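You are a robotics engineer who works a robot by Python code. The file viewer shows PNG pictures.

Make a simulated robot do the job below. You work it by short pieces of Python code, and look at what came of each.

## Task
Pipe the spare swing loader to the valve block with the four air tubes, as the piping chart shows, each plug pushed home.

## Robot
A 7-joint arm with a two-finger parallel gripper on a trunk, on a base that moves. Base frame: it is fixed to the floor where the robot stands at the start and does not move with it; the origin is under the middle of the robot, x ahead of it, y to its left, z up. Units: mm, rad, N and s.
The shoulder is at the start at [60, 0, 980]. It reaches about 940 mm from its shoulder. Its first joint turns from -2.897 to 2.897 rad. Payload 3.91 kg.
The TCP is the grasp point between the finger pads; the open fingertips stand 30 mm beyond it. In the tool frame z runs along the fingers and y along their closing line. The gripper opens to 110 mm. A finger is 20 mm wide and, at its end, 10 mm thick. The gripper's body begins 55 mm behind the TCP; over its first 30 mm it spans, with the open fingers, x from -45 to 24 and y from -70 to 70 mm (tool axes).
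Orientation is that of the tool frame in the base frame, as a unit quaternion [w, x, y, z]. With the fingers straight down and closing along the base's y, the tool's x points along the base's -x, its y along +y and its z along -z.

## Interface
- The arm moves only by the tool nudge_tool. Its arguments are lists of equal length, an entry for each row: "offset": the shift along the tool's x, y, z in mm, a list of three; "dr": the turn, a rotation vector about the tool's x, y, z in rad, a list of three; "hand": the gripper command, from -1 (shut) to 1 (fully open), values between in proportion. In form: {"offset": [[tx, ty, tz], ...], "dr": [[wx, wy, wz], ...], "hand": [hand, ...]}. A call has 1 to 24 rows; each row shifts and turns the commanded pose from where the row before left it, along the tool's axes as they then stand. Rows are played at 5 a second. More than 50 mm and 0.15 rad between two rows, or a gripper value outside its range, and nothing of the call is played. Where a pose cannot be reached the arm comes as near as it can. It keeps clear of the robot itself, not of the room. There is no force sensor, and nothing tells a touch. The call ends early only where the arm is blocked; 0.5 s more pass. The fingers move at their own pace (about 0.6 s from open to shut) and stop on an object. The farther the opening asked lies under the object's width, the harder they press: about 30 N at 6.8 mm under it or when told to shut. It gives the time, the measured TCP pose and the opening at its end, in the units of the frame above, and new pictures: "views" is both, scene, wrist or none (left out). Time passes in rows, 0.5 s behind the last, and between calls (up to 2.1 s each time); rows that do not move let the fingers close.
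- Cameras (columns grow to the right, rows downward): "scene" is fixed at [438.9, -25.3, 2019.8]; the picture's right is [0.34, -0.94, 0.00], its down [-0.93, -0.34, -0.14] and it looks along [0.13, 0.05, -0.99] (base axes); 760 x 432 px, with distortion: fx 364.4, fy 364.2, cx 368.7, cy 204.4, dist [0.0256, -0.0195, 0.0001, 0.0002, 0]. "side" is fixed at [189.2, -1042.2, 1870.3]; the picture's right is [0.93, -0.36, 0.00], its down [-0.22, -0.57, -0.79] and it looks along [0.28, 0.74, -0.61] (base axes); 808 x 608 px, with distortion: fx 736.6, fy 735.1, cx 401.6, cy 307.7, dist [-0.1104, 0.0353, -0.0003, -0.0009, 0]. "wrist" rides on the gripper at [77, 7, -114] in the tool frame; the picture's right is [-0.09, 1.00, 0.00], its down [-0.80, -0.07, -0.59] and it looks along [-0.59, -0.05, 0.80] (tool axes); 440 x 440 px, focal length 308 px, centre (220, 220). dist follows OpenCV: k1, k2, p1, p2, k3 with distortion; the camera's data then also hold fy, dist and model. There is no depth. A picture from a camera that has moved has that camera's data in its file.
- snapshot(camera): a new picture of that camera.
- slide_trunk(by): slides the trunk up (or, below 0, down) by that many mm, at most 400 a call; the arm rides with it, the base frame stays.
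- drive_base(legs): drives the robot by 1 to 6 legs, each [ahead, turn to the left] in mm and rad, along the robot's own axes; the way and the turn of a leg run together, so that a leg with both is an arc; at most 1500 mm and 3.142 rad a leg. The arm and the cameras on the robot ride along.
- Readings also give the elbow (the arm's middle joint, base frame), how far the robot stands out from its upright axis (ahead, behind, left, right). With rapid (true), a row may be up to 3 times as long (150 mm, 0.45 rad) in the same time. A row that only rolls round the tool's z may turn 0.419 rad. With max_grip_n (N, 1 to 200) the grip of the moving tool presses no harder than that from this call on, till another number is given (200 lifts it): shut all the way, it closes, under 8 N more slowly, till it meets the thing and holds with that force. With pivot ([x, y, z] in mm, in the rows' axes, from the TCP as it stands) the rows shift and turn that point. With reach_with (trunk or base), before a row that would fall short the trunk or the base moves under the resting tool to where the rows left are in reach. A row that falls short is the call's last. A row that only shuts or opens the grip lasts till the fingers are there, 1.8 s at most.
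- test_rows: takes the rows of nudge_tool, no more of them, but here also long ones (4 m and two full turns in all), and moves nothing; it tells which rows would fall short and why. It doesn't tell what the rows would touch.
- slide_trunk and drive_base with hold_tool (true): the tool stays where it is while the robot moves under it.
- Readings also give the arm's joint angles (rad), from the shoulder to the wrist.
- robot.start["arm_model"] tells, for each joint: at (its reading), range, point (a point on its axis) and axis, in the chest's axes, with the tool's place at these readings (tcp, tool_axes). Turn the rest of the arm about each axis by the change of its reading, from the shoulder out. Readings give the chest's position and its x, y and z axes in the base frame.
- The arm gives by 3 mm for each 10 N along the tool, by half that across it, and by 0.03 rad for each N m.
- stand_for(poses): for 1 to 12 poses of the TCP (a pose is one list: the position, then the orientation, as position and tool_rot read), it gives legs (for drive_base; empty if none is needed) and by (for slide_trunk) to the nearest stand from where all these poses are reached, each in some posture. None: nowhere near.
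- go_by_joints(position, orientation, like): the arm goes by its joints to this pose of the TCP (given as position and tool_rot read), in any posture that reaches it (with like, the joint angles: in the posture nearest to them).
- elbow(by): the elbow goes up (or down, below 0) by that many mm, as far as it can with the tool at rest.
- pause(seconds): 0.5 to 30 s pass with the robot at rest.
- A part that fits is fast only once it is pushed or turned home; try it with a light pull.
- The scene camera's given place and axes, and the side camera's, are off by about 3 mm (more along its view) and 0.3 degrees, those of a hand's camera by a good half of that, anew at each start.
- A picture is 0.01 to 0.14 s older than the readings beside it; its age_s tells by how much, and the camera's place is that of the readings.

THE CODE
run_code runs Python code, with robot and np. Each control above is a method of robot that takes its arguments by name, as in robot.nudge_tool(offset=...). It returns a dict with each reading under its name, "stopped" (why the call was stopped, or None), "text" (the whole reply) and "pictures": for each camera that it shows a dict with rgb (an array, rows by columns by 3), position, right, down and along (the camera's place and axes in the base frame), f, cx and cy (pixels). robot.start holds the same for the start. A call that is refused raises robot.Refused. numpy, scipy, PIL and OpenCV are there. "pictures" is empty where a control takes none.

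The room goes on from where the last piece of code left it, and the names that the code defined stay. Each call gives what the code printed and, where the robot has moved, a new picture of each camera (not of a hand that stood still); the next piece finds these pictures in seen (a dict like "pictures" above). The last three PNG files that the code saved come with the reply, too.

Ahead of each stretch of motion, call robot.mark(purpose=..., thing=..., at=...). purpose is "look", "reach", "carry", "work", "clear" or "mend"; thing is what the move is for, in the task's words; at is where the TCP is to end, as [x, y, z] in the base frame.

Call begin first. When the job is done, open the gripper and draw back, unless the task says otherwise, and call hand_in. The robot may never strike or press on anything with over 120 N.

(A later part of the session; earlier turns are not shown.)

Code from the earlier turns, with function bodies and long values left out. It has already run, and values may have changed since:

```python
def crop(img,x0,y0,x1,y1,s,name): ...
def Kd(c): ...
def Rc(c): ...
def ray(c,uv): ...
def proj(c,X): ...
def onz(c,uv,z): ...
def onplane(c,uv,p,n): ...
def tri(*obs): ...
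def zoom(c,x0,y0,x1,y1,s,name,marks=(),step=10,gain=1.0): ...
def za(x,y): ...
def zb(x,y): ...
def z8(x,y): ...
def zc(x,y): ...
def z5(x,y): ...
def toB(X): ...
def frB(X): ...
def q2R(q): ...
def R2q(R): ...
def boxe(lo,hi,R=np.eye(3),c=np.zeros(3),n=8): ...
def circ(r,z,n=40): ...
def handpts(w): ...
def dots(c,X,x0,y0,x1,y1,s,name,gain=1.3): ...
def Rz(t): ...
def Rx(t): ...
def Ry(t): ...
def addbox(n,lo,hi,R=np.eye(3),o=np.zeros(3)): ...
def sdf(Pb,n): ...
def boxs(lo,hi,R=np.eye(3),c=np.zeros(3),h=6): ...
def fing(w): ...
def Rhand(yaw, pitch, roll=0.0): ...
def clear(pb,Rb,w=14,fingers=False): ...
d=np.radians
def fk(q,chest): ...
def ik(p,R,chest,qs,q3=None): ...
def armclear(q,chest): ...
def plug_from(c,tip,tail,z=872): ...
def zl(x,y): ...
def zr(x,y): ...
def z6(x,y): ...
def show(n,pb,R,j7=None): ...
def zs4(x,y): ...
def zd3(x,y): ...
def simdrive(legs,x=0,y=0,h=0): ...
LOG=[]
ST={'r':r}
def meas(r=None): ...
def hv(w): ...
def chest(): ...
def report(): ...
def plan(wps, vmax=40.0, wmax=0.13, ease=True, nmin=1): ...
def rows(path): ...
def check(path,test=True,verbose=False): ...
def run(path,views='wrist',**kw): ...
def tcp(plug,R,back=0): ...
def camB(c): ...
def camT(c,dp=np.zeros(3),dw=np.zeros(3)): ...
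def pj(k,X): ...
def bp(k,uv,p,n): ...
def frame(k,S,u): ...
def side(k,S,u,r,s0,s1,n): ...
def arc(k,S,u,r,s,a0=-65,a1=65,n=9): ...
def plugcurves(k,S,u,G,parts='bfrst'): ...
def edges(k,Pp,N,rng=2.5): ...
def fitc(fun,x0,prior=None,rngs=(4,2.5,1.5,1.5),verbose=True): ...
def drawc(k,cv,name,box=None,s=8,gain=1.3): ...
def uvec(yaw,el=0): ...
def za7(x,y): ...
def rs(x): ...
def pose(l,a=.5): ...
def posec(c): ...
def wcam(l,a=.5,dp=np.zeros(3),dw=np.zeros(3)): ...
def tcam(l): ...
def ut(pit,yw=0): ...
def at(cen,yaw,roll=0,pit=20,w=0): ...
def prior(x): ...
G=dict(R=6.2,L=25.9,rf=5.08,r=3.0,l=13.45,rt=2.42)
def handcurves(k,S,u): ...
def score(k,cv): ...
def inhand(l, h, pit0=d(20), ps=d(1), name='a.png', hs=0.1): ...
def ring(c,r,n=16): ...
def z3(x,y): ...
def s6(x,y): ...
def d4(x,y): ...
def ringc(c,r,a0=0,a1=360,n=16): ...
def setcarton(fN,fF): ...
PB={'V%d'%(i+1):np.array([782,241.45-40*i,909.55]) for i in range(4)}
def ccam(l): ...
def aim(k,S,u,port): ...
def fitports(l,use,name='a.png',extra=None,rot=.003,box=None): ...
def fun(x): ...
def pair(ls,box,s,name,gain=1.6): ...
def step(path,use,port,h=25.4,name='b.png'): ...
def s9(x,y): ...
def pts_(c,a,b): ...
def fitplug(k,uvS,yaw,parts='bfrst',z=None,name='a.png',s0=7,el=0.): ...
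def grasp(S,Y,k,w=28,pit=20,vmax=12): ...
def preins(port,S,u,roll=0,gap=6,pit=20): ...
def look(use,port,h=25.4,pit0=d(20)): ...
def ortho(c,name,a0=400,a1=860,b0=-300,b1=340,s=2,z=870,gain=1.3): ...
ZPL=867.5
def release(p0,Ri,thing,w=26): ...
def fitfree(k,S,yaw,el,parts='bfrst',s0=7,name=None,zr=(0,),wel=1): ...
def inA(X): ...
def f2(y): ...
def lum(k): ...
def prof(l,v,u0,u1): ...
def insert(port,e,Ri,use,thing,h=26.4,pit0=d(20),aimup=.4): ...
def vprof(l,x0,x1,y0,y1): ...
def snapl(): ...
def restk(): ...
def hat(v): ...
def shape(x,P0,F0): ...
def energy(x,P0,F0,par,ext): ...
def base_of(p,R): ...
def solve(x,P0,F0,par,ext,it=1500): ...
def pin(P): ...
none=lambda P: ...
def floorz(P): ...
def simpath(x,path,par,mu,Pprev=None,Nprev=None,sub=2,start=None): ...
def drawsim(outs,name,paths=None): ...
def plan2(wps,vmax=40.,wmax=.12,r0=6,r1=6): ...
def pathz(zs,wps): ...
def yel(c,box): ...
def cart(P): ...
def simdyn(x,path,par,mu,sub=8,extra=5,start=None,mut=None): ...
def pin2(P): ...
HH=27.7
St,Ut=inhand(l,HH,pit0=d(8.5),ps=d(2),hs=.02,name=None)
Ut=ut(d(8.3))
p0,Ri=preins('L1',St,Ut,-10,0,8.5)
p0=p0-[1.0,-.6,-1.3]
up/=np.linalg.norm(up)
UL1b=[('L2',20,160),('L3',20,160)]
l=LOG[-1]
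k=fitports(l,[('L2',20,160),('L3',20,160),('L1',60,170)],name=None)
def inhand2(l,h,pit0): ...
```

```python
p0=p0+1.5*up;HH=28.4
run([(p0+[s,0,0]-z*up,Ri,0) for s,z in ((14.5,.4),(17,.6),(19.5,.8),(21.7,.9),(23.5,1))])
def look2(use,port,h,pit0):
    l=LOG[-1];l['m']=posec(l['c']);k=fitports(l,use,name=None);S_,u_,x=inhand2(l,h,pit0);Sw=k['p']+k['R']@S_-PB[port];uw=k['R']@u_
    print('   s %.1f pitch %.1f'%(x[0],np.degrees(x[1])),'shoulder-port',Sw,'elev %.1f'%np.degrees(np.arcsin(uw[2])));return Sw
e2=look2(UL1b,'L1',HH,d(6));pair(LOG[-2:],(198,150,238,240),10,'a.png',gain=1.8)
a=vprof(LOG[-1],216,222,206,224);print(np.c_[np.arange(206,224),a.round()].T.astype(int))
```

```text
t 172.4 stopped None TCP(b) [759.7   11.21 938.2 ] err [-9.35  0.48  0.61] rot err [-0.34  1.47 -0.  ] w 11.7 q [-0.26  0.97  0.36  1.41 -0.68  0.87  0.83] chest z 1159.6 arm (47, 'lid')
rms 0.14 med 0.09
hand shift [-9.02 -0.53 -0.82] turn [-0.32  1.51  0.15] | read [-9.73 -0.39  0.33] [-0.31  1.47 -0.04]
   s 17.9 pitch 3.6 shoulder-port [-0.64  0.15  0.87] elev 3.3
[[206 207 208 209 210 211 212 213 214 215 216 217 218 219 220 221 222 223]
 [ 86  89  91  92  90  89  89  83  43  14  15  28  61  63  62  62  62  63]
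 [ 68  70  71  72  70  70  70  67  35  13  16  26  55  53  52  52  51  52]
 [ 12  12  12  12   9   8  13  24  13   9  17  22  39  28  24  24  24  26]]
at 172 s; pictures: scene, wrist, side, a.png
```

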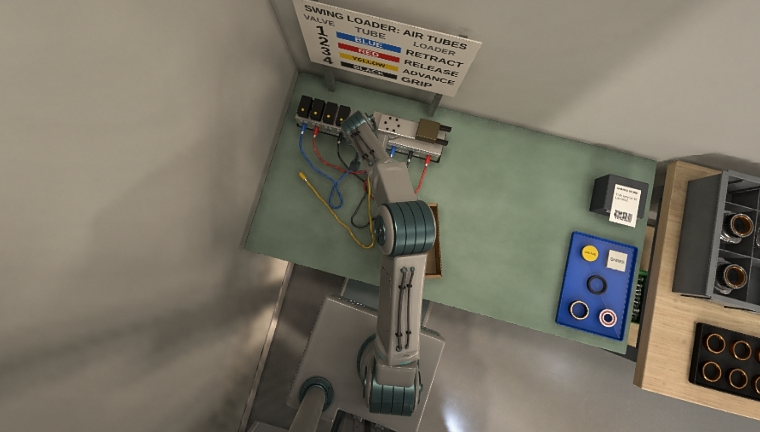

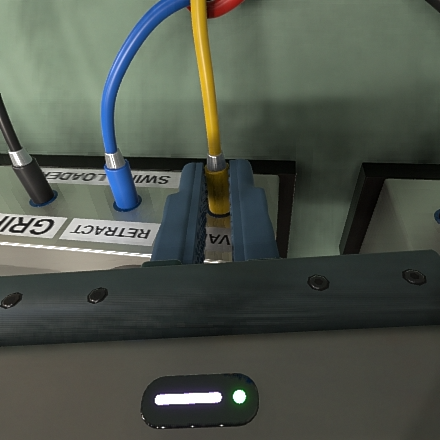

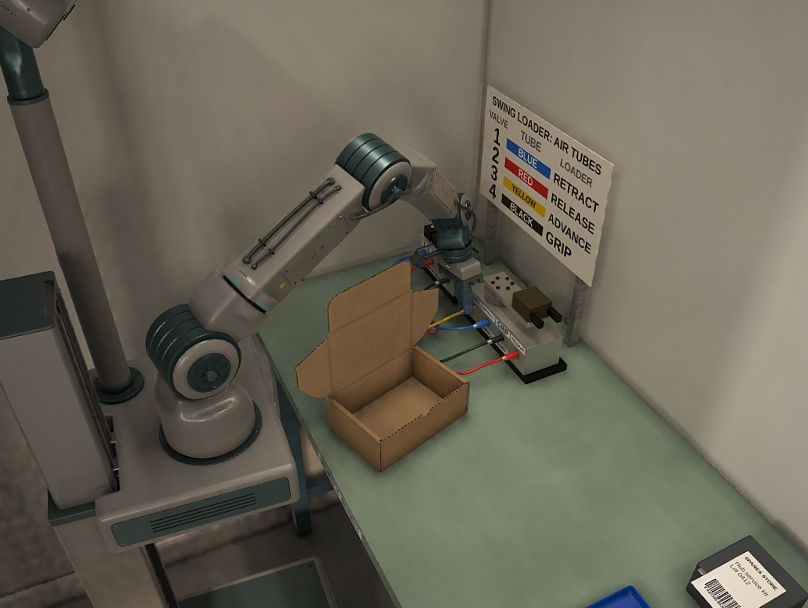

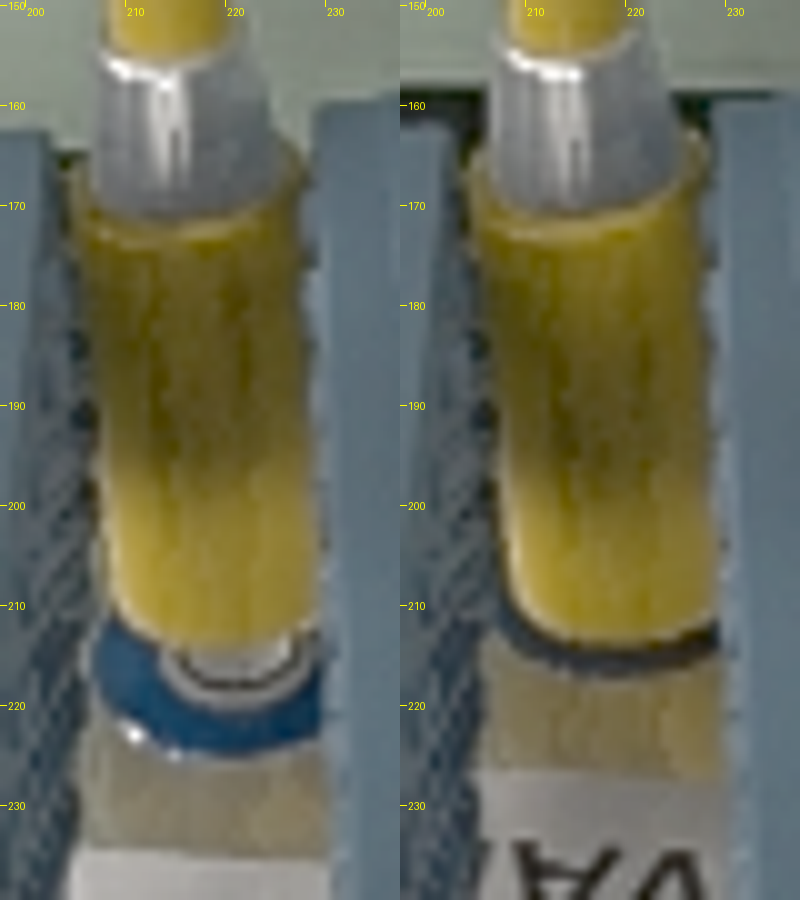

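```python
robot.mark(purpose="work",thing="yellow tube's plug in ADVANCE, light pull",at=frB(p0+[9.5,0,0]).round().tolist())
run([(p0+[s,0,0]-z*up,Ri,0) for s,z in ((17.5,.4),(13.0,0),(9.5,-.1))])
e3=look2(UL1b,'L1',HH,d(6));pair(LOG[-2:],(198,150,238,240),10,'a.png',gain=1.8)
a=vprof(LOG[-1],216,222,206,224);print(np.c_[np.arange(206,224),a.round()].T.astype(int))
ortho(seen['scene'],'b.png',360,860,-160,340,2)
```

```text
t 173.1 stopped None TCP(b) [759.44  10.53 938.5 ] err [ 4.39 -0.39 -0.18] rot err [ 0.13 -0.12  0.52] w 11.7 q [-0.26  0.94  0.34  1.46 -0.7   0.81  0.85] chest z 1158.3 arm (49, 'lid')
rms 0.18 med 0.09
hand shift [ 4.3  -1.15 -1.77] turn [ 0.2  -0.01  0.61] | read [ 3.8  -1.02 -0.67] [ 0.1  -0.08  0.52]
   s 17.9 pitch 5.3 shoulder-port [-0.49  0.2   1.  ] elev 3.1
[[206 207 208 209 210 211 212 213 214 215 216 217 218 219 220 221 222 223]
 [ 80  82  84  84  84  82  83  73  24  14  17  44  59  58  58  57  57  57]
 [ 62  65  66  66  65  64  66  61  18  13  16  39  50  49  48  48  48  48]
 [ 10  10  10   9   8   6  15  26   4  10  12  27  30  25  23  23  23  24]]
at 173 s; pictures: scene, wrist, side, a.png, b.png
```

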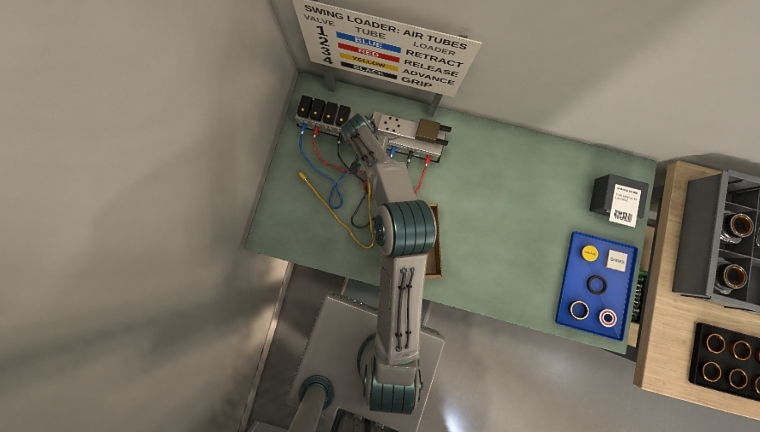

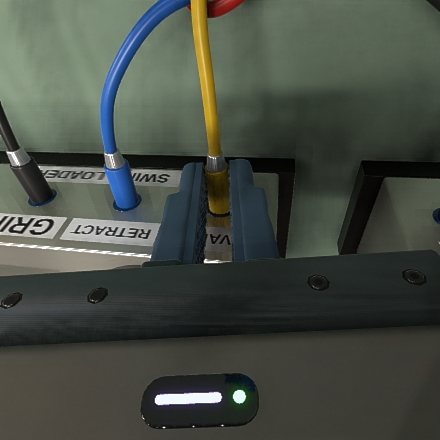

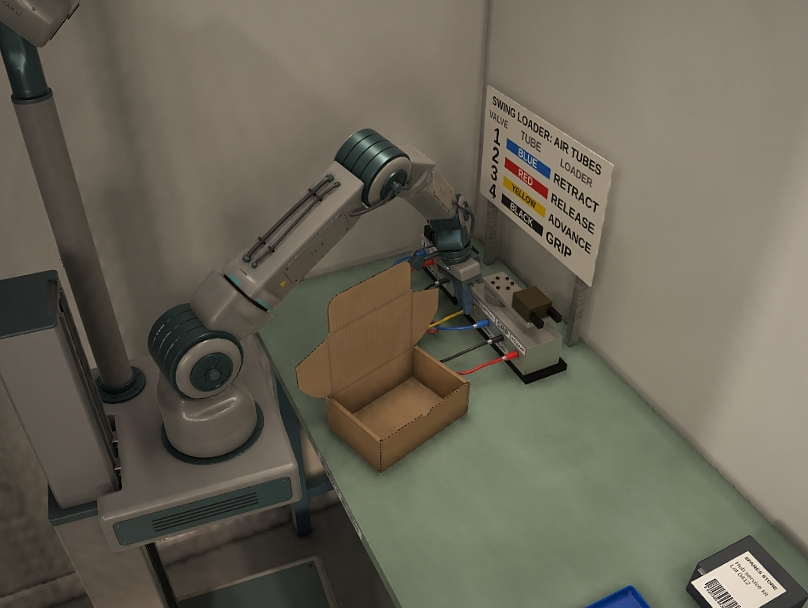

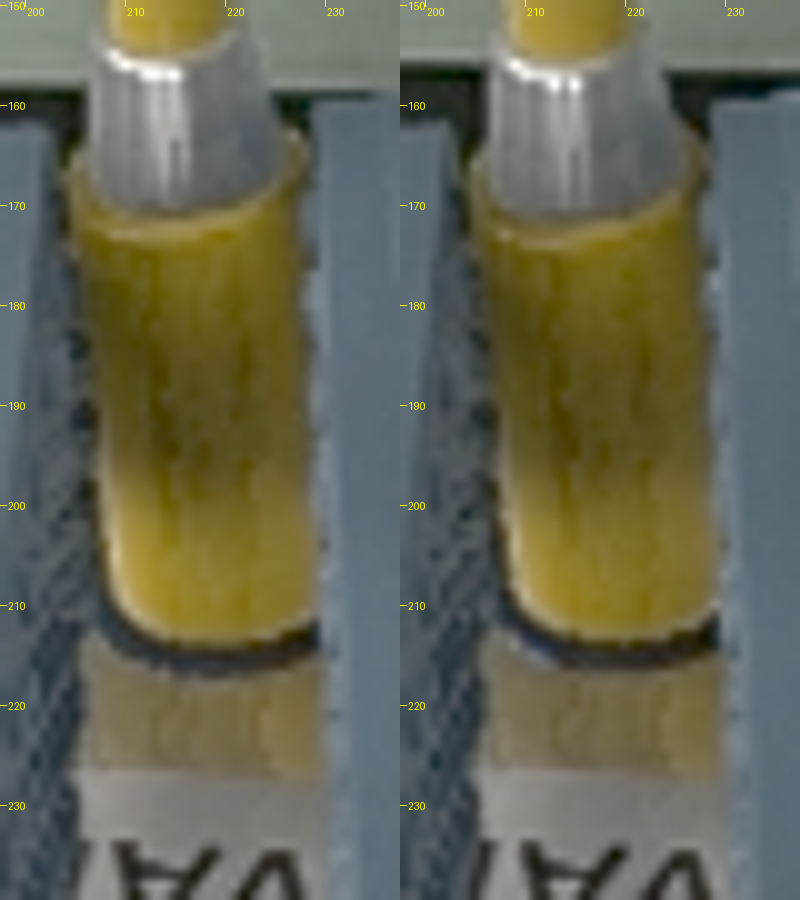

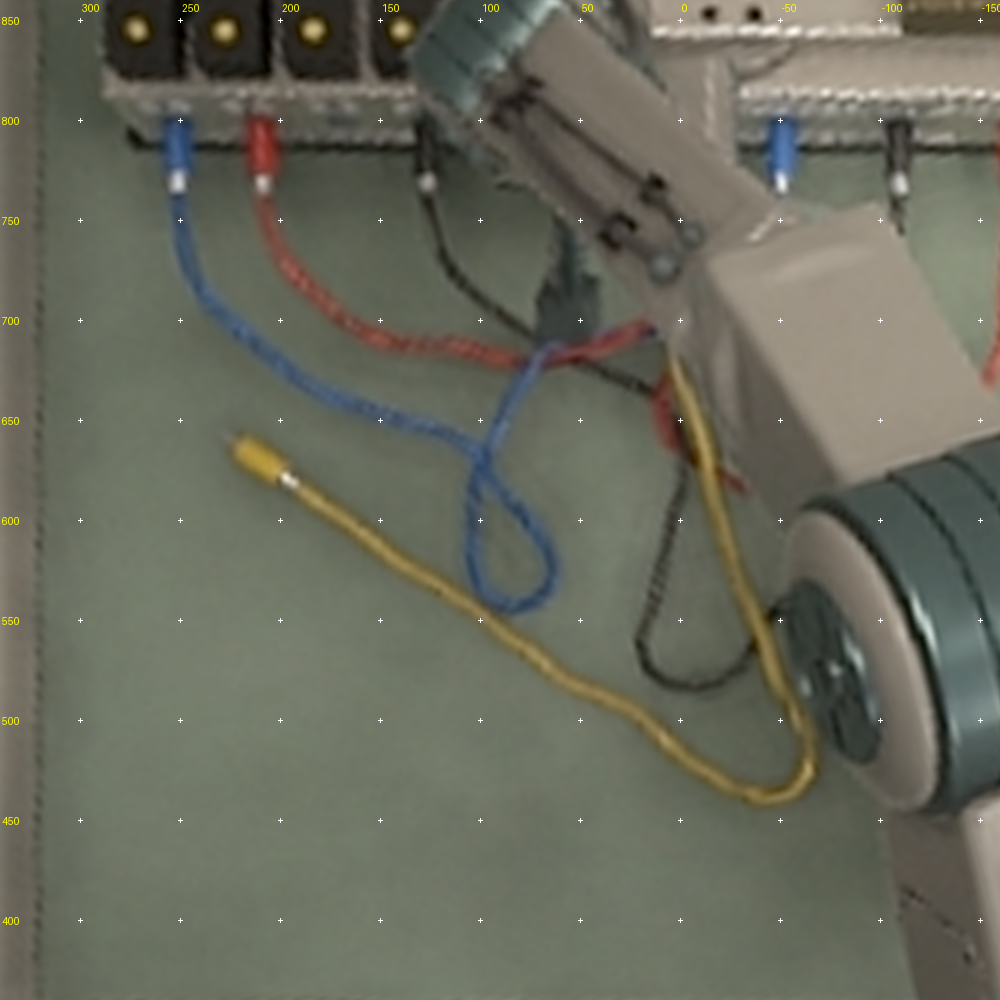

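```python
pn_=p0+[13.0,0,0]
ST0=dict(ST);ST.update(p=pn_,R=Ri,w=26)
Yy=d(57);Rg=Rhand(Yy,d(20));pgy=tcp([625,205,ZPL],Rg)
ret=pn_-Ri@[0,0,34]+[-5,0,0]
wps=[(ret,Ri,26),at([712,75,962],17,-6,12,25),at([645,160,945],44,0,18,24),(pgy-Rg@[0,0,42],Rg,24)]
path=plan(wps,vmax=38,wmax=.14);check(path,test=False,verbose=True);ST.update(ST0)
robot.mark(purpose="clear",thing="yellow tube's plug in ADVANCE",at=frB(ret).round().tolist())
run([(pn_,Ri,0),(pn_,Ri,26)],views=None)
robot.mark(purpose="reach",thing="yellow tube's second plug",at=frB(pgy).round().tolist())
r=run(path);l=LOG[-1];l['m']=posec(l['c'])
zoom(l['c'],60,40,380,280,4,'a.png',step=20,gain=1.5)
```

```text
[753.02  13.52 962.35] (np.float64(15.2), 'loader') (58, 'lid') [-0.26  0.89  0.36  1.48 -0.68  0.85  0.85]
[739.77  26.27 978.2 ] (np.float64(27.3), 'loader') (68, 'lid') [-0.26  0.84  0.39  1.54 -0.69  0.82  0.82]
[721.67  53.24 985.42] (np.float64(43.4), 'loader') (75, 'lid') [-0.27  0.8   0.42  1.61 -0.72  0.76  0.78]
[703.34  79.36 987.45] (np.float64(63.6), 'loader') (80, 'lid') [-0.28  0.78  0.46  1.67 -0.75  0.69  0.75]
[685.63 100.98 985.67] (np.float64(73.1), 'valve') (82, 'lid') [-0.28  0.76  0.49  1.72 -0.78  0.62  0.69]
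[667.83 121.63 981.46] (np.float64(87.7), 'valve') (82, 'lid') [-0.28  0.76  0.53  1.77 -0.81  0.55  0.64]
[650.49 141.37 975.19] (np.float64(103.7), 'valve') (82, 'lid') [-0.27  0.77  0.56  1.8  -0.84  0.49  0.59]
[634.14 160.22 966.18] (np.float64(114.9), 'coils') (79, 'lid') [-0.28  0.79  0.59  1.83 -0.88  0.43  0.53]
[618.9  177.84 943.86] (np.float64(119.4), 'coils') (71, 'lid') [-0.31  0.83  0.58  1.84 -0.95  0.36  0.49]
[612.3  185.44 931.59] (np.float64(122.8), 'coils') (67, 'lid') [-0.33  0.86  0.57  1.84 -0.98  0.33  0.48]
10 rows; hand (np.float64(15.2), 'loader') 0 arm (58, 'lid') q end [-0.33  0.86  0.57  1.84 -0.98  0.33  0.48]
t 173.8 stopped None TCP(b) [758.63   9.3  937.9 ] err [ 0.08 -1.6  -0.68] rot err [0.06 0.18 0.03] w 26.7 q [-0.26  0.95  0.34  1.45 -0.69  0.83  0.85] chest z 1159.2 arm (49, 'lid')
t 176.2 stopped None TCP(b) [612.63 188.99 932.6 ] err [0.33 3.55 1.01] rot err [-0.03  0.04  0.41] w 24.5 q [-0.34  0.86  0.56  1.83 -0.96  0.33  0.46] chest z 1159.7 arm (68, 'lid')
at 176 s; pictures: scene, wrist, side, a.png
```

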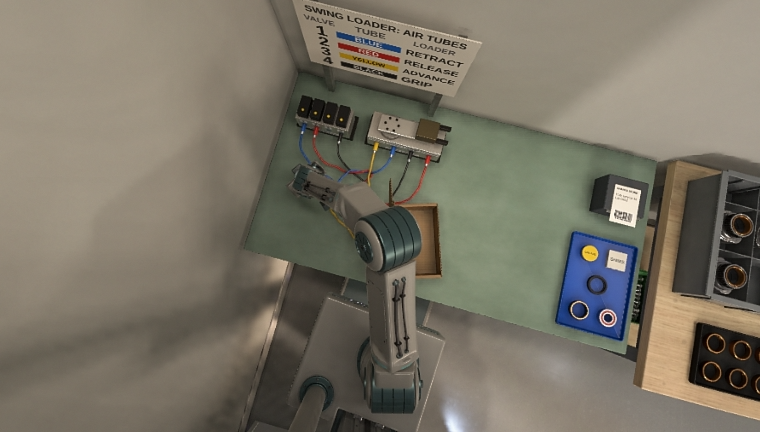

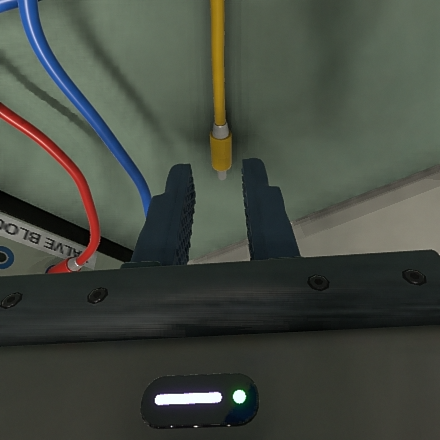

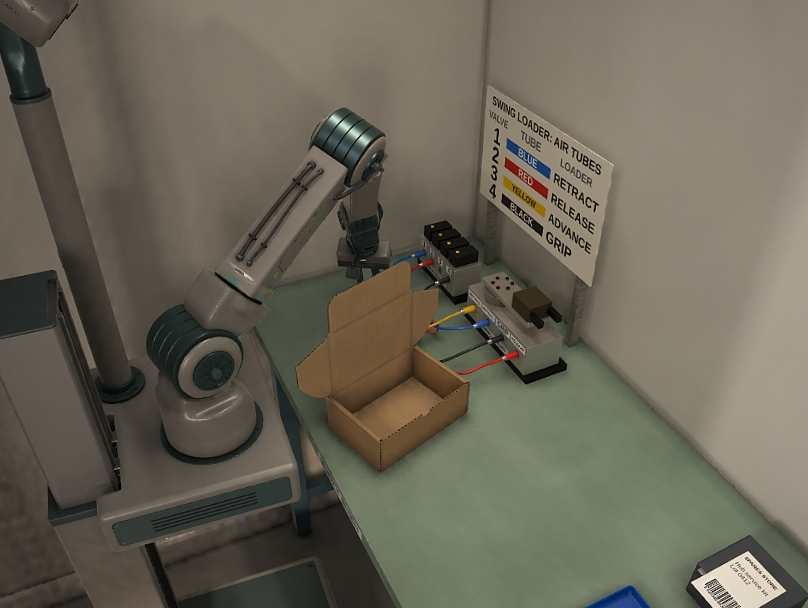

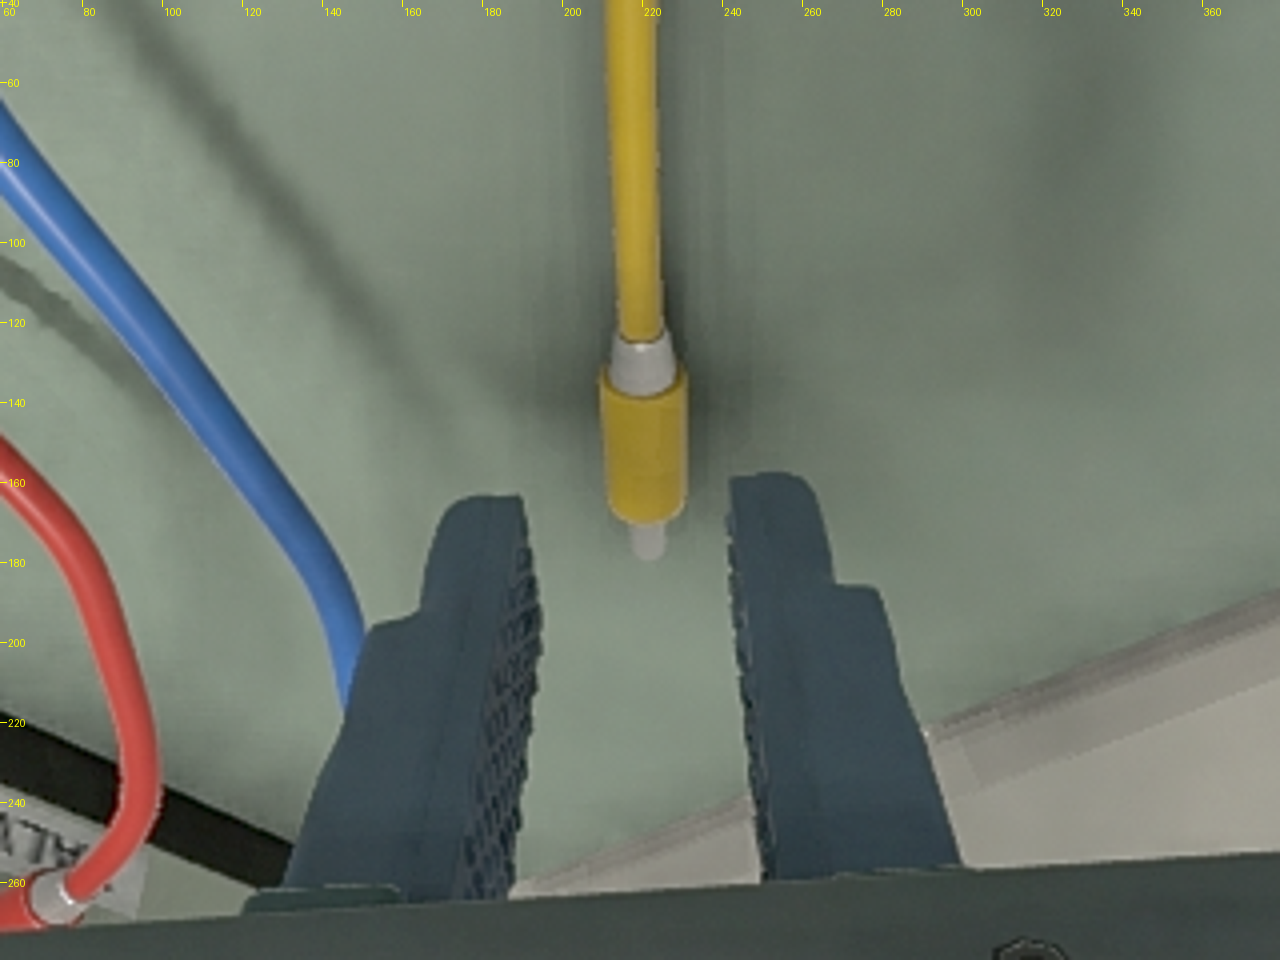

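```python
k=wcam(l);SY2,YY2=fitplug(k,(221,167),d(56),name='a.png')
BACK=15.8;ZP=26.0
robot.mark(purpose="reach",thing="yellow tube's second plug",at=frB(tcp(SY2-BACK*uvec(YY2),Rhand(YY2,d(20)))).round().tolist())
if abs(np.degrees(YY2)-56)<6 and np.linalg.norm(SY2[:2]-[634,219])<12:
    pg,Rg=grasp(SY2,YY2,k,w=24,pit=20);l=LOG[-1]
    HH=26.2;St,Ut=inhand(l,HH,pit0=d(20),ps=d(3),name='b.png')
```

```text
rms 0.45 med 0.4
shoulder [632.02 218.54] yaw 54.3 | free [627.78 212.62 874.23] [54.36 -2.4 ]
t 178.0 stopped None TCP(b) [617.74 197.97 891.3 ] err [ 0.36  0.68 -0.63] rot err [-0.03  0.18  0.39] w 11.6 q [-0.42  0.93  0.46  1.78 -1.03  0.28  0.58] chest z 1159.0 arm (57, 'lid')
rms 0.32 med 0.19
in hand S [-18.25  -0.08  32.59] h 26.19 pitch,yaw [19.33  0.02] tip px [222.35 218.  ]
at 178 s; pictures: scene, wrist, side, a.png, b.png
```

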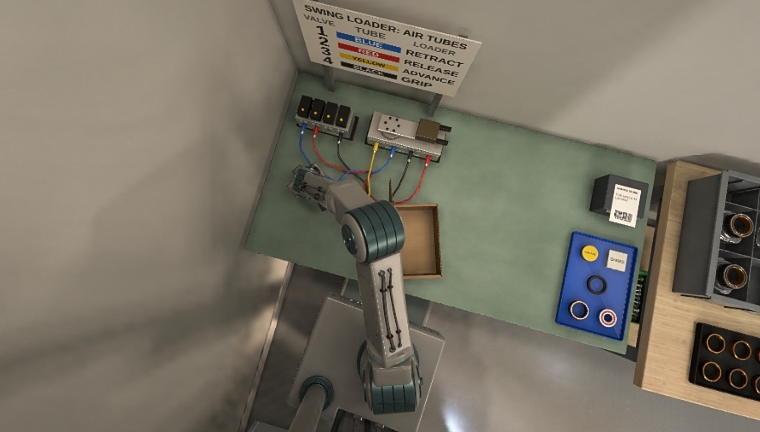

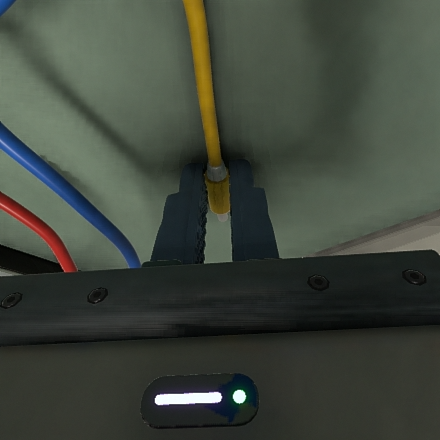

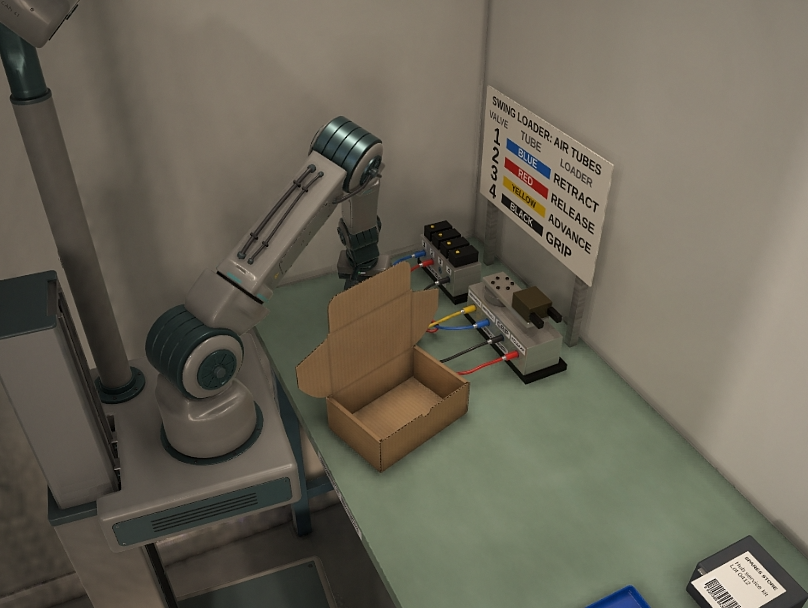

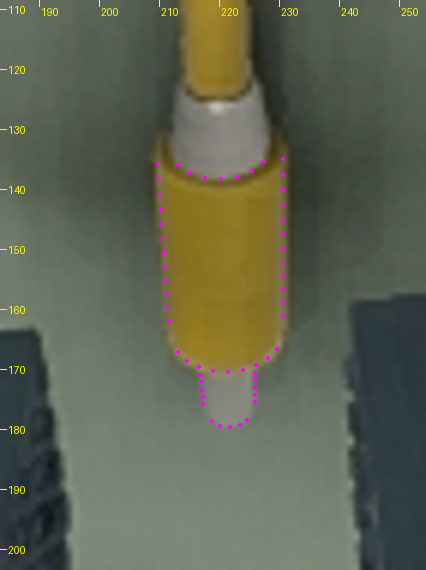

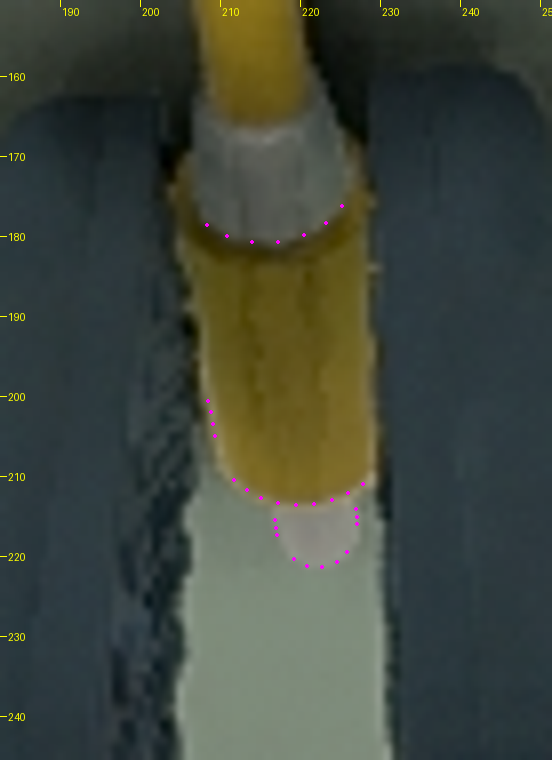

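```python
HH=26.7;St,Ut=inhand(l,HH,pit0=d(19.3),ps=d(3),name=None)
pV,Ri=preins('V3',St,Ut,0,6,18.5);pV=pV+[0,0,1]
robot.mark(purpose="carry",thing="yellow tube's second plug to valve port 3",at=frB(pV).round().tolist())
wps=[at([628,204,915],50,0,20),at([665,190,952],32,0,19.5),at([712,168,936],9,0,19),(pV+[-7,0,2],Ri,0),(pV,Ri,0)]
path=plan2(wps,vmax=26,wmax=.12,r0=2,r1=4);check(path,test=False)
r=run(path);l=LOG[-1];l['m']=posec(l['c'])
zoom(l['c'],60,100,380,280,4,'a.png',step=20,gain=1.6)
St,Ut=inhand(l,HH,pit0=d(18.5),ps=d(3),name='c.png')
```

```text
rms 0.32 med 0.18
in hand S [-18.67  -0.11  33.17] h 26.69 pitch,yaw [19.15  0.03] tip px [222.36 218.05]
12 rows; hand (np.float64(29.2), 'valve') 11 arm (56, 'lid') q end [-0.52  0.96  0.29  1.43 -0.74  0.62  1.15]
t 180.9 stopped None TCP(b) [733.52 162.14 936.3 ] err [-0.81  0.58  0.07] rot err [-0.03  0.07  0.12] w 11.6 q [-0.52  0.95  0.28  1.44 -0.73  0.61  1.15] chest z 1159.1 arm (57, 'lid')
rms 0.34 med 0.24
in hand S [-18.82  -0.06  32.88] h 26.59 pitch,yaw [18.48  0.13] tip px [222.53 218.74]
at 181 s; pictures: scene, wrist, side, a.png, c.png
```

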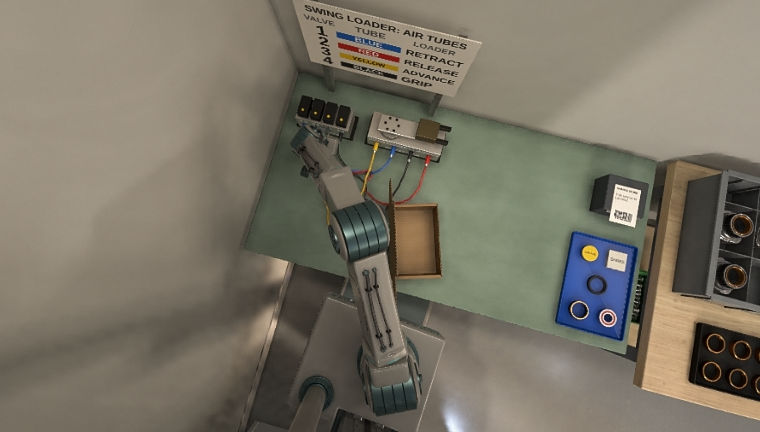

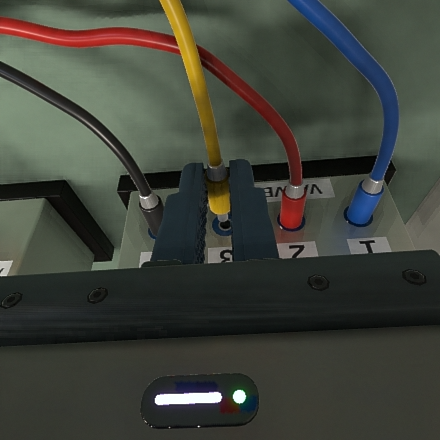

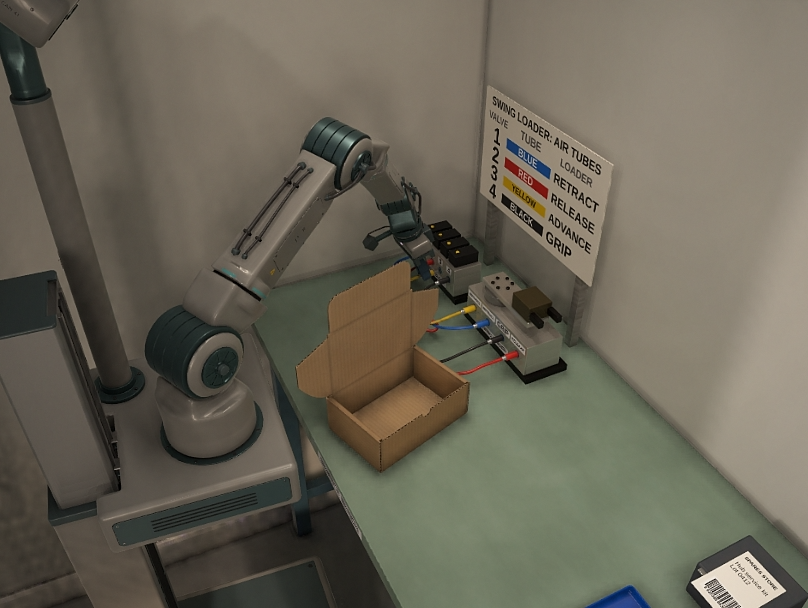

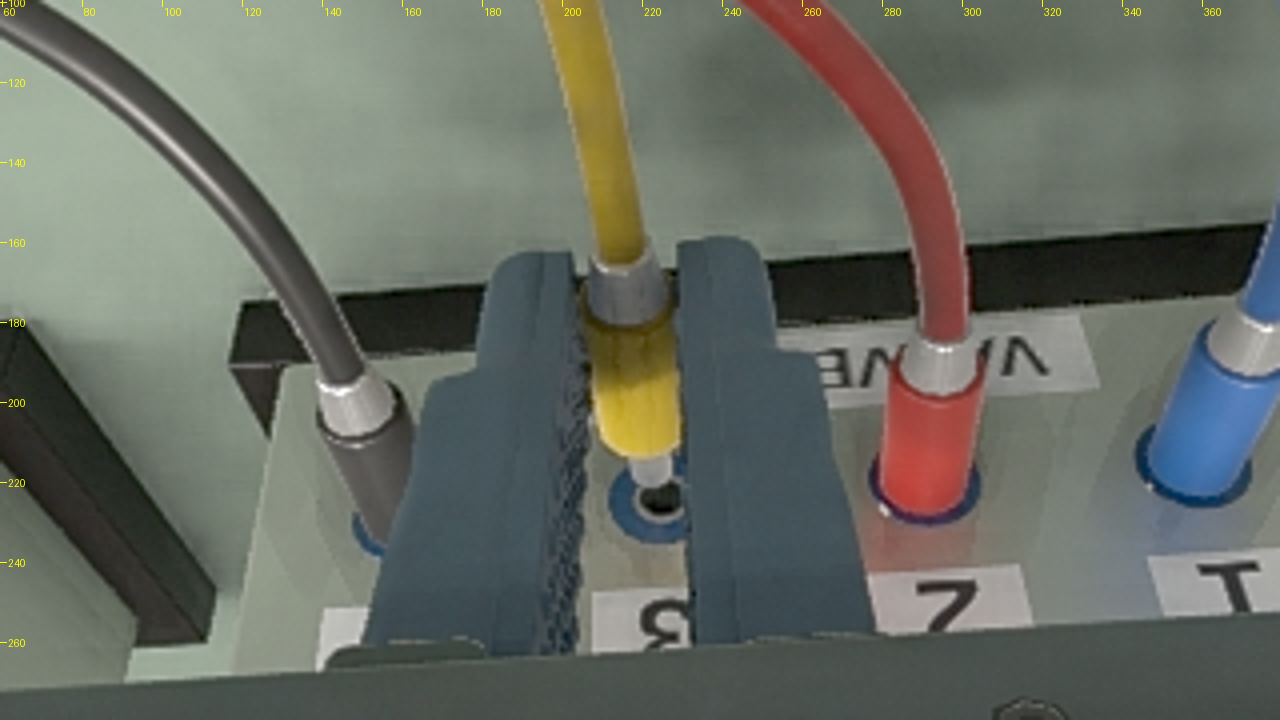

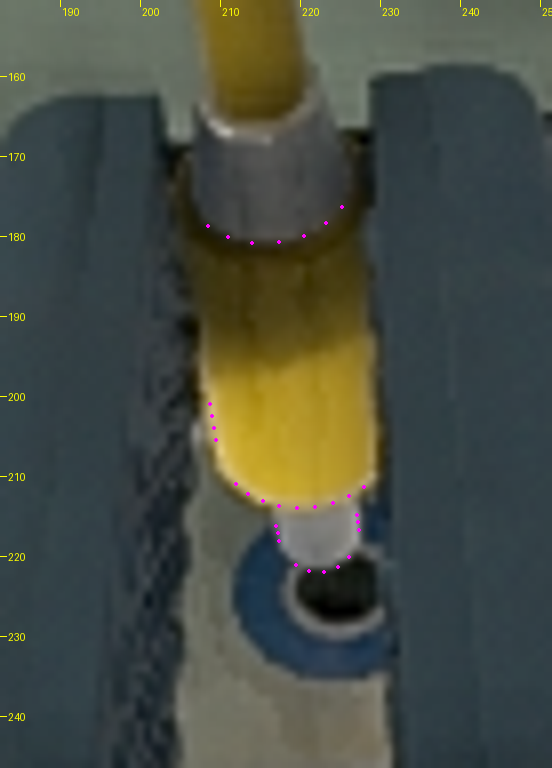

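```python
UV3=[('V3',70,200),('V2',20,160),('V1',20,160)]
k=fitports(l,UV3,name='b.png',box=(200,195,385,250));e=aim(k,St,Ut,'V3')
up=Ri@[0,0,-1];up[0]=0;up/=np.linalg.norm(up)
if np.linalg.norm(e[1:])<3:
    p0=ST['p']-e+.3*up
    robot.mark(purpose="work",thing="yellow tube's plug into valve port 3",at=frB(p0+[13,0,0]).round().tolist())
    run([(p0+[s,0,0],Ri,0) for s in (-3,-.5,2,4.5,7)])
    UV3b=[('V2',20,160),('V1',20,160)]
    e1=look2(UV3b,'V3',HH,d(17));pair(LOG[-2:],(198,150,238,240),10,'a.png',gain=1.8)
```

```text
rms 0.17 med 0.08
hand shift [-0.03 -1.4  -1.31] turn [-0.05  0.06  0.19] | read [-1.13 -0.62 -0.35] [-0.05  0.05  0.09]
tip-port [-6.   -1.21  0.13] axis yaw,elev [ 0.32 -0.04]
t 182.3 stopped None TCP(b) [745.59 163.57 936.3 ] err [-1.74  0.8  -0.1 ] rot err [-0.33  0.31 -0.16] w 11.6 q [-0.51  0.98  0.29  1.38 -0.72  0.65  1.11] chest z 1159.1 arm (52, 'lid')
rms 0.16 med 0.11
hand shift [-2.33 -1.24 -0.59] turn [-0.41  0.36 -0.03] | read [-1.83 -0.34 -0.23] [-0.26  0.36 -0.15]
   s 19.7 pitch 16.7 shoulder-port [-9.  -0.1  1.4] elev 1.5
at 182 s; pictures: scene, wrist, side, b.png, a.png
```

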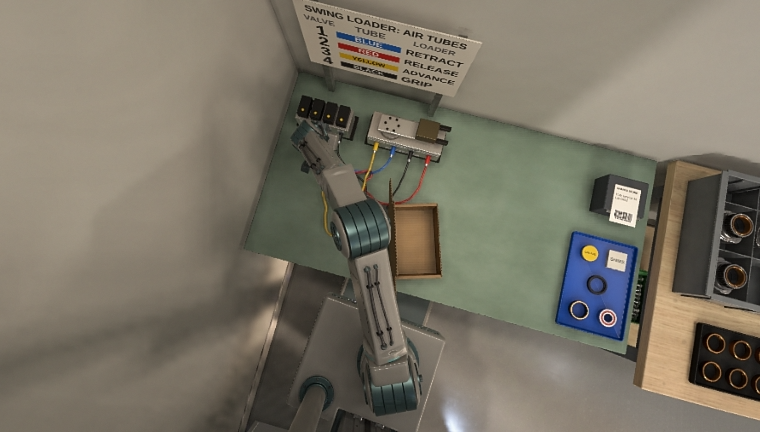

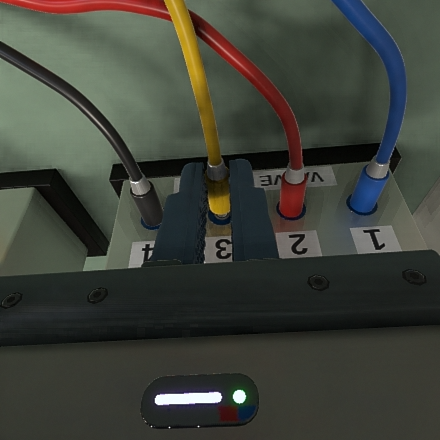

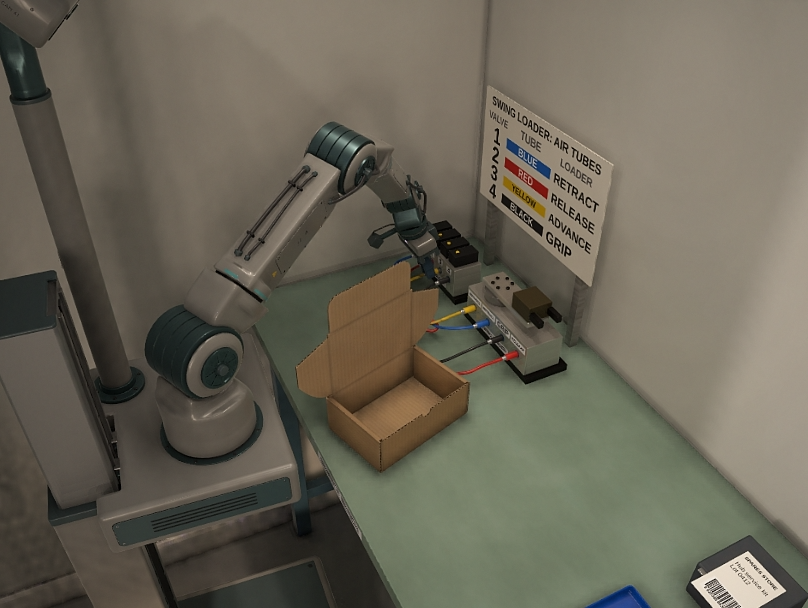

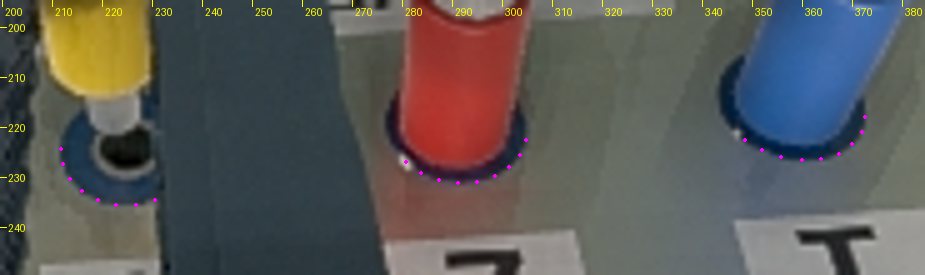

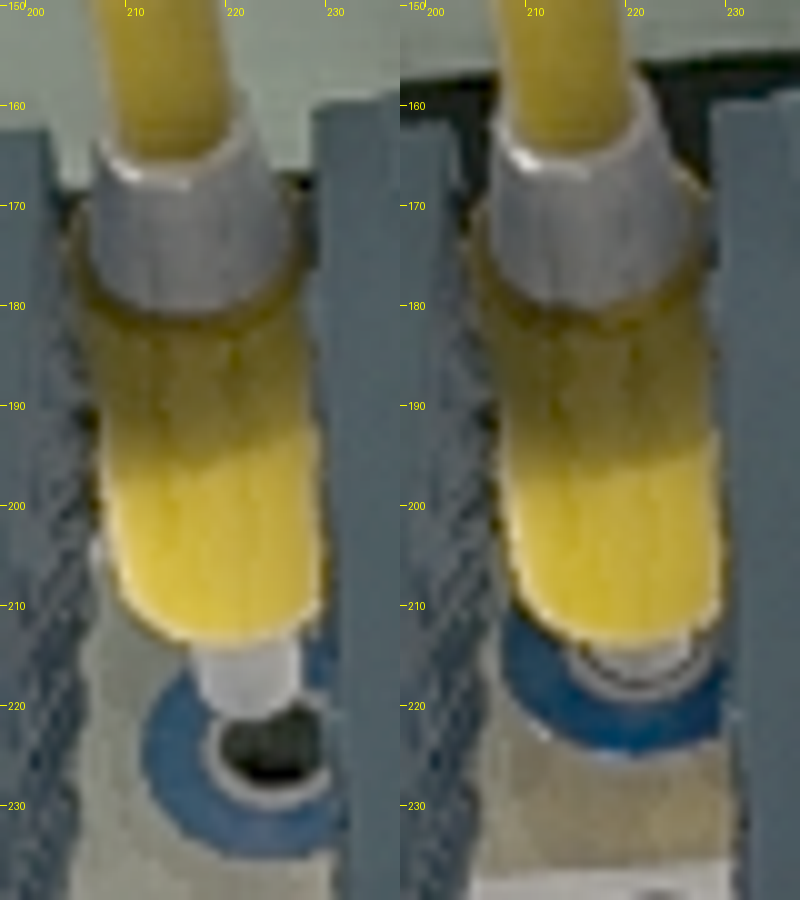

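```python
HH=27.9
run([(p0+[s,0,0]-z*up,Ri,0) for s,z in ((10,0),(13,.1),(16,.3),(19,.5),(21.3,.6),(23,.6))])
e2=look2(UV3b,'V3',HH,d(15))
a=vprof(LOG[-1],216,222,206,224);print(np.c_[np.arange(206,224),a.round()].T.astype(int))
if e2[0]>-1.6:
    robot.mark(purpose="work",thing="yellow tube's plug in valve port 3, light pull",at=frB(p0+[9,0,0]).round().tolist())
    run([(p0+[s,0,0]-z*up,Ri,0) for s,z in ((17,.3),(12.3,0),(8.6,-.1))])
    e3=look2(UV3b,'V3',HH,d(15))
    a=vprof(LOG[-1],216,222,206,224);print(np.c_[np.arange(206,224),a.round()].T.astype(int))
pair(LOG[-3:],(198,150,238,240),10,'a.png',gain=1.8)
```

```text
t 183.7 stopped None TCP(b) [754.11 162.31 935.1 ] err [-9.21 -0.46 -0.7 ] rot err [-0.38  1.14 -0.29] w 11.6 q [-0.5   1.01  0.31  1.32 -0.7   0.69  1.06] chest z 1159.1 arm (46, 'lid')
rms 0.19 med 0.07
hand shift [-9.28 -0.92 -0.76] turn [-0.51  1.14 -0.14] | read [-9.77 -0.32 -0.35] [-0.41  1.15 -0.18]
   s 19.9 pitch 13.8 shoulder-port [ 0.28 -0.    0.09] elev 3.5
[[206 207 208 209 210 211 212 213 214 215 216 217 218 219 220 221 222 223]
 [152 154 155 155 155 152 149 148 100  33  22  28  63  75  76  79  78  78]
 [119 121 122 122 121 119 116 119  80  24  20  25  55  63  62  64  63  63]
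 [ 16  17  15  14  13  12  14  36  30   6  17  21  39  37  31  31  30  30]]
t 184.7 stopped None TCP(b) [752.66 161.73 935.1 ] err [ 3.73 -1.03 -1.4 ] rot err [ 0.18 -0.53  0.05] w 11.6 q [-0.51  0.99  0.28  1.37 -0.72  0.63  1.11] chest z 1158.9 arm (50, 'lid')
rms 0.17 med 0.07
hand shift [ 3.99 -1.59 -1.48] turn [ 0.01 -0.47  0.13] | read [ 3.79 -1.39 -1.36] [ 0.13 -0.46  0.05]
   s 20.2 pitch 16.1 shoulder-port [ 0.17 -0.31  0.1 ] elev 2.9
[[206 207 208 209 210 211 212 213 214 215 216 217 218 219 220 221 222 223]
 [154 156 156 157 155 152 149 138  57  23  22  47  71  76  79  78  77  78]
 [120 122 122 124 122 118 117 113  44  21  24  45  62  62  65  64  63  63]
 [ 16  16  14  15  13  12  22  46  16  20  30  43  47  36  34  31  30  32]]
at 185 s; pictures: scene, wrist, side, a.png
```

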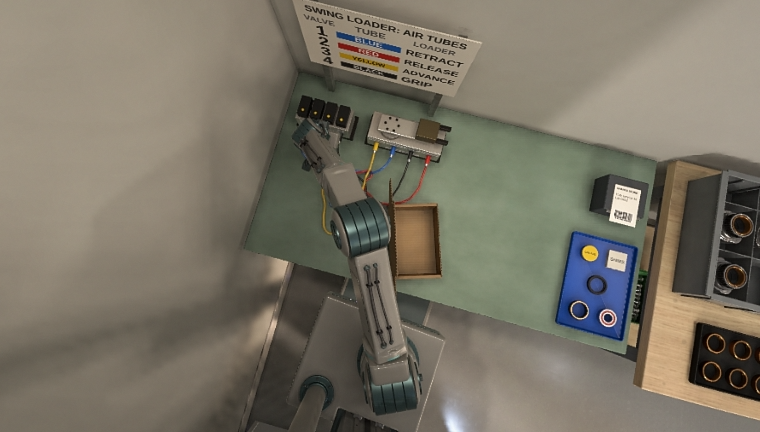

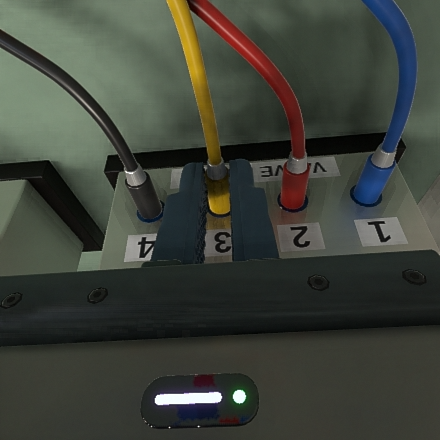

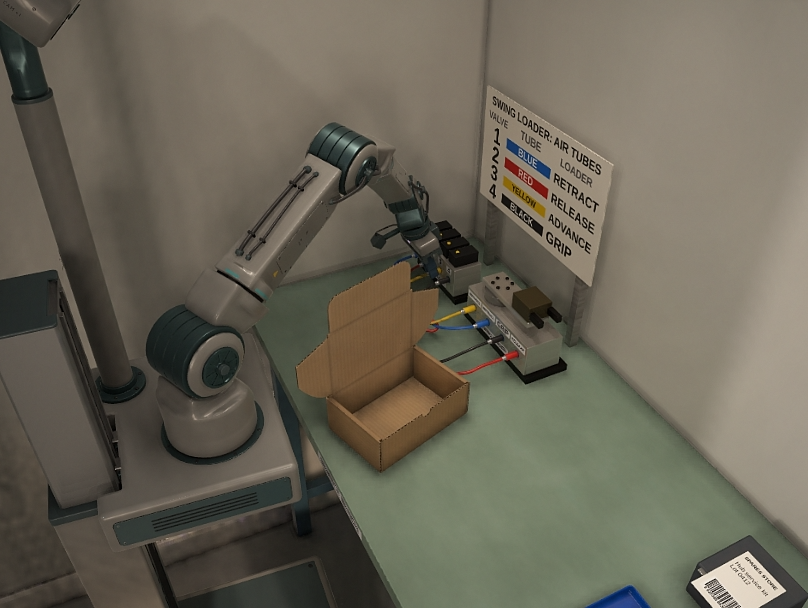

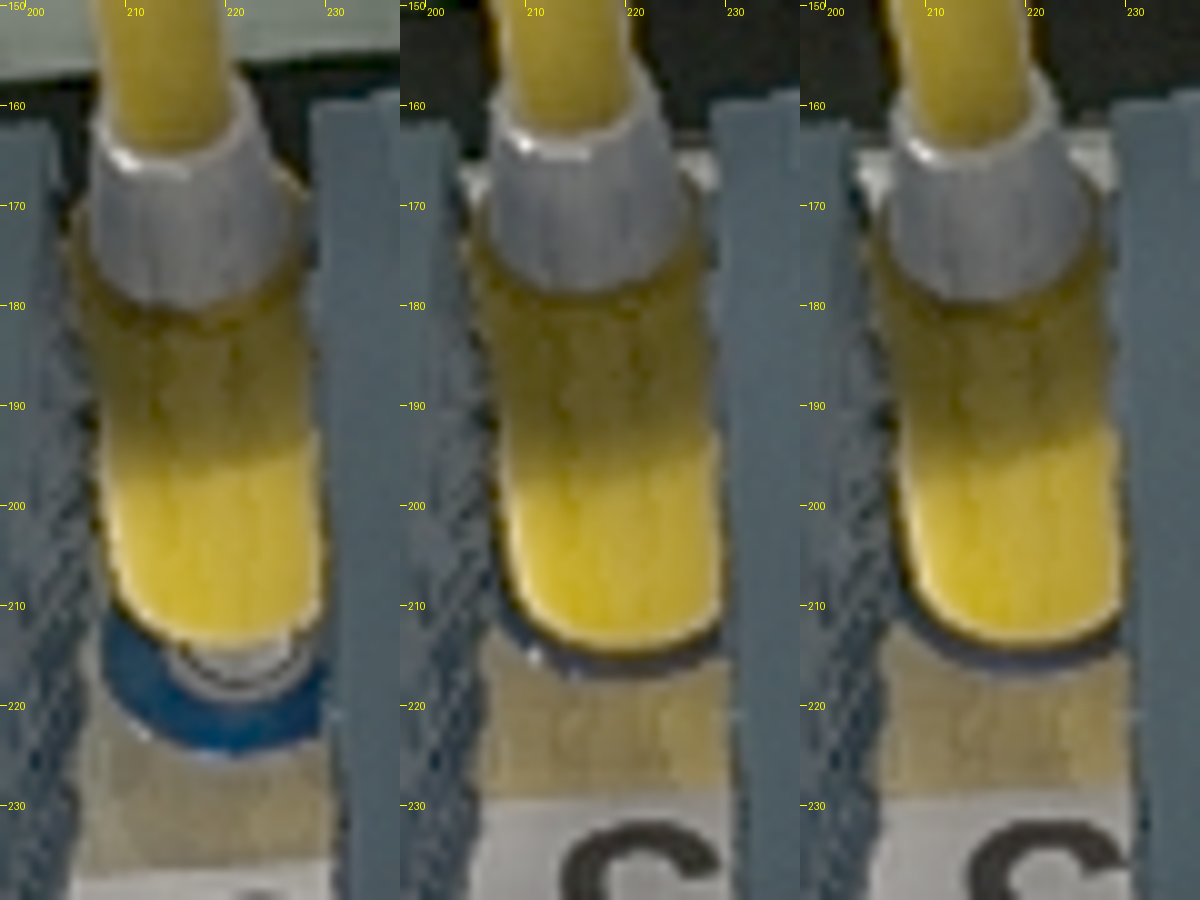

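```python
pn_=p0+[12.2,0,0]
ST0=dict(ST);ST.update(p=pn_,R=Ri,w=22)
ret=pn_-Ri@[0,0,40]+[-4,0,0];pend=np.array([700,55,1130.]);Rend=Rhand(0,d(10))
path=plan2([(ret,Ri,22),(np.array([715,135,1040.]),Rhand(0,d(15)),60),(pend,Rend,110)],vmax=34,r0=2,r1=3);check(path,test=False);ST.update(ST0)
robot.mark(purpose="clear",thing="yellow tube's plug in valve port 3",at=frB(pend).round().tolist())
run([(pn_,Ri,0),(pn_,Ri,22)],views=None)
r=run(path);l=LOG[-1];l['m']=posec(l['c'])
im=l['c']['rgb'];zoom(im[::-1,::-1].copy(),0,170,440,440,4,'a.png',step=1000,gain=1.4)
```

```text
9 rows; hand (np.float64(17.8), 'valve') 0 arm (56, 'lid') q end [-0.19  0.56  0.51  1.58 -0.43  0.95  0.75]
t 185.6 stopped None TCP(b) [752.88 164.22 936.1 ] err [ 0.35  1.46 -0.3 ] rot err [-0.13  0.07 -0.01] w 22.4 q [-0.51  0.99  0.29  1.36 -0.71  0.65  1.09] chest z 1160.5 arm (50, 'lid')
t 187.9 stopped None TCP(b) [ 699.44   54.74 1128.  ] err [-0.56 -0.26 -2.  ] rot err [-0.02 -0.34  0.19] w 109.7 q [-0.18  0.56  0.5   1.59 -0.43  0.94  0.75] chest z 1160.6 arm (116, 'lid')
at 188 s; pictures: scene, wrist, side, a.png
```

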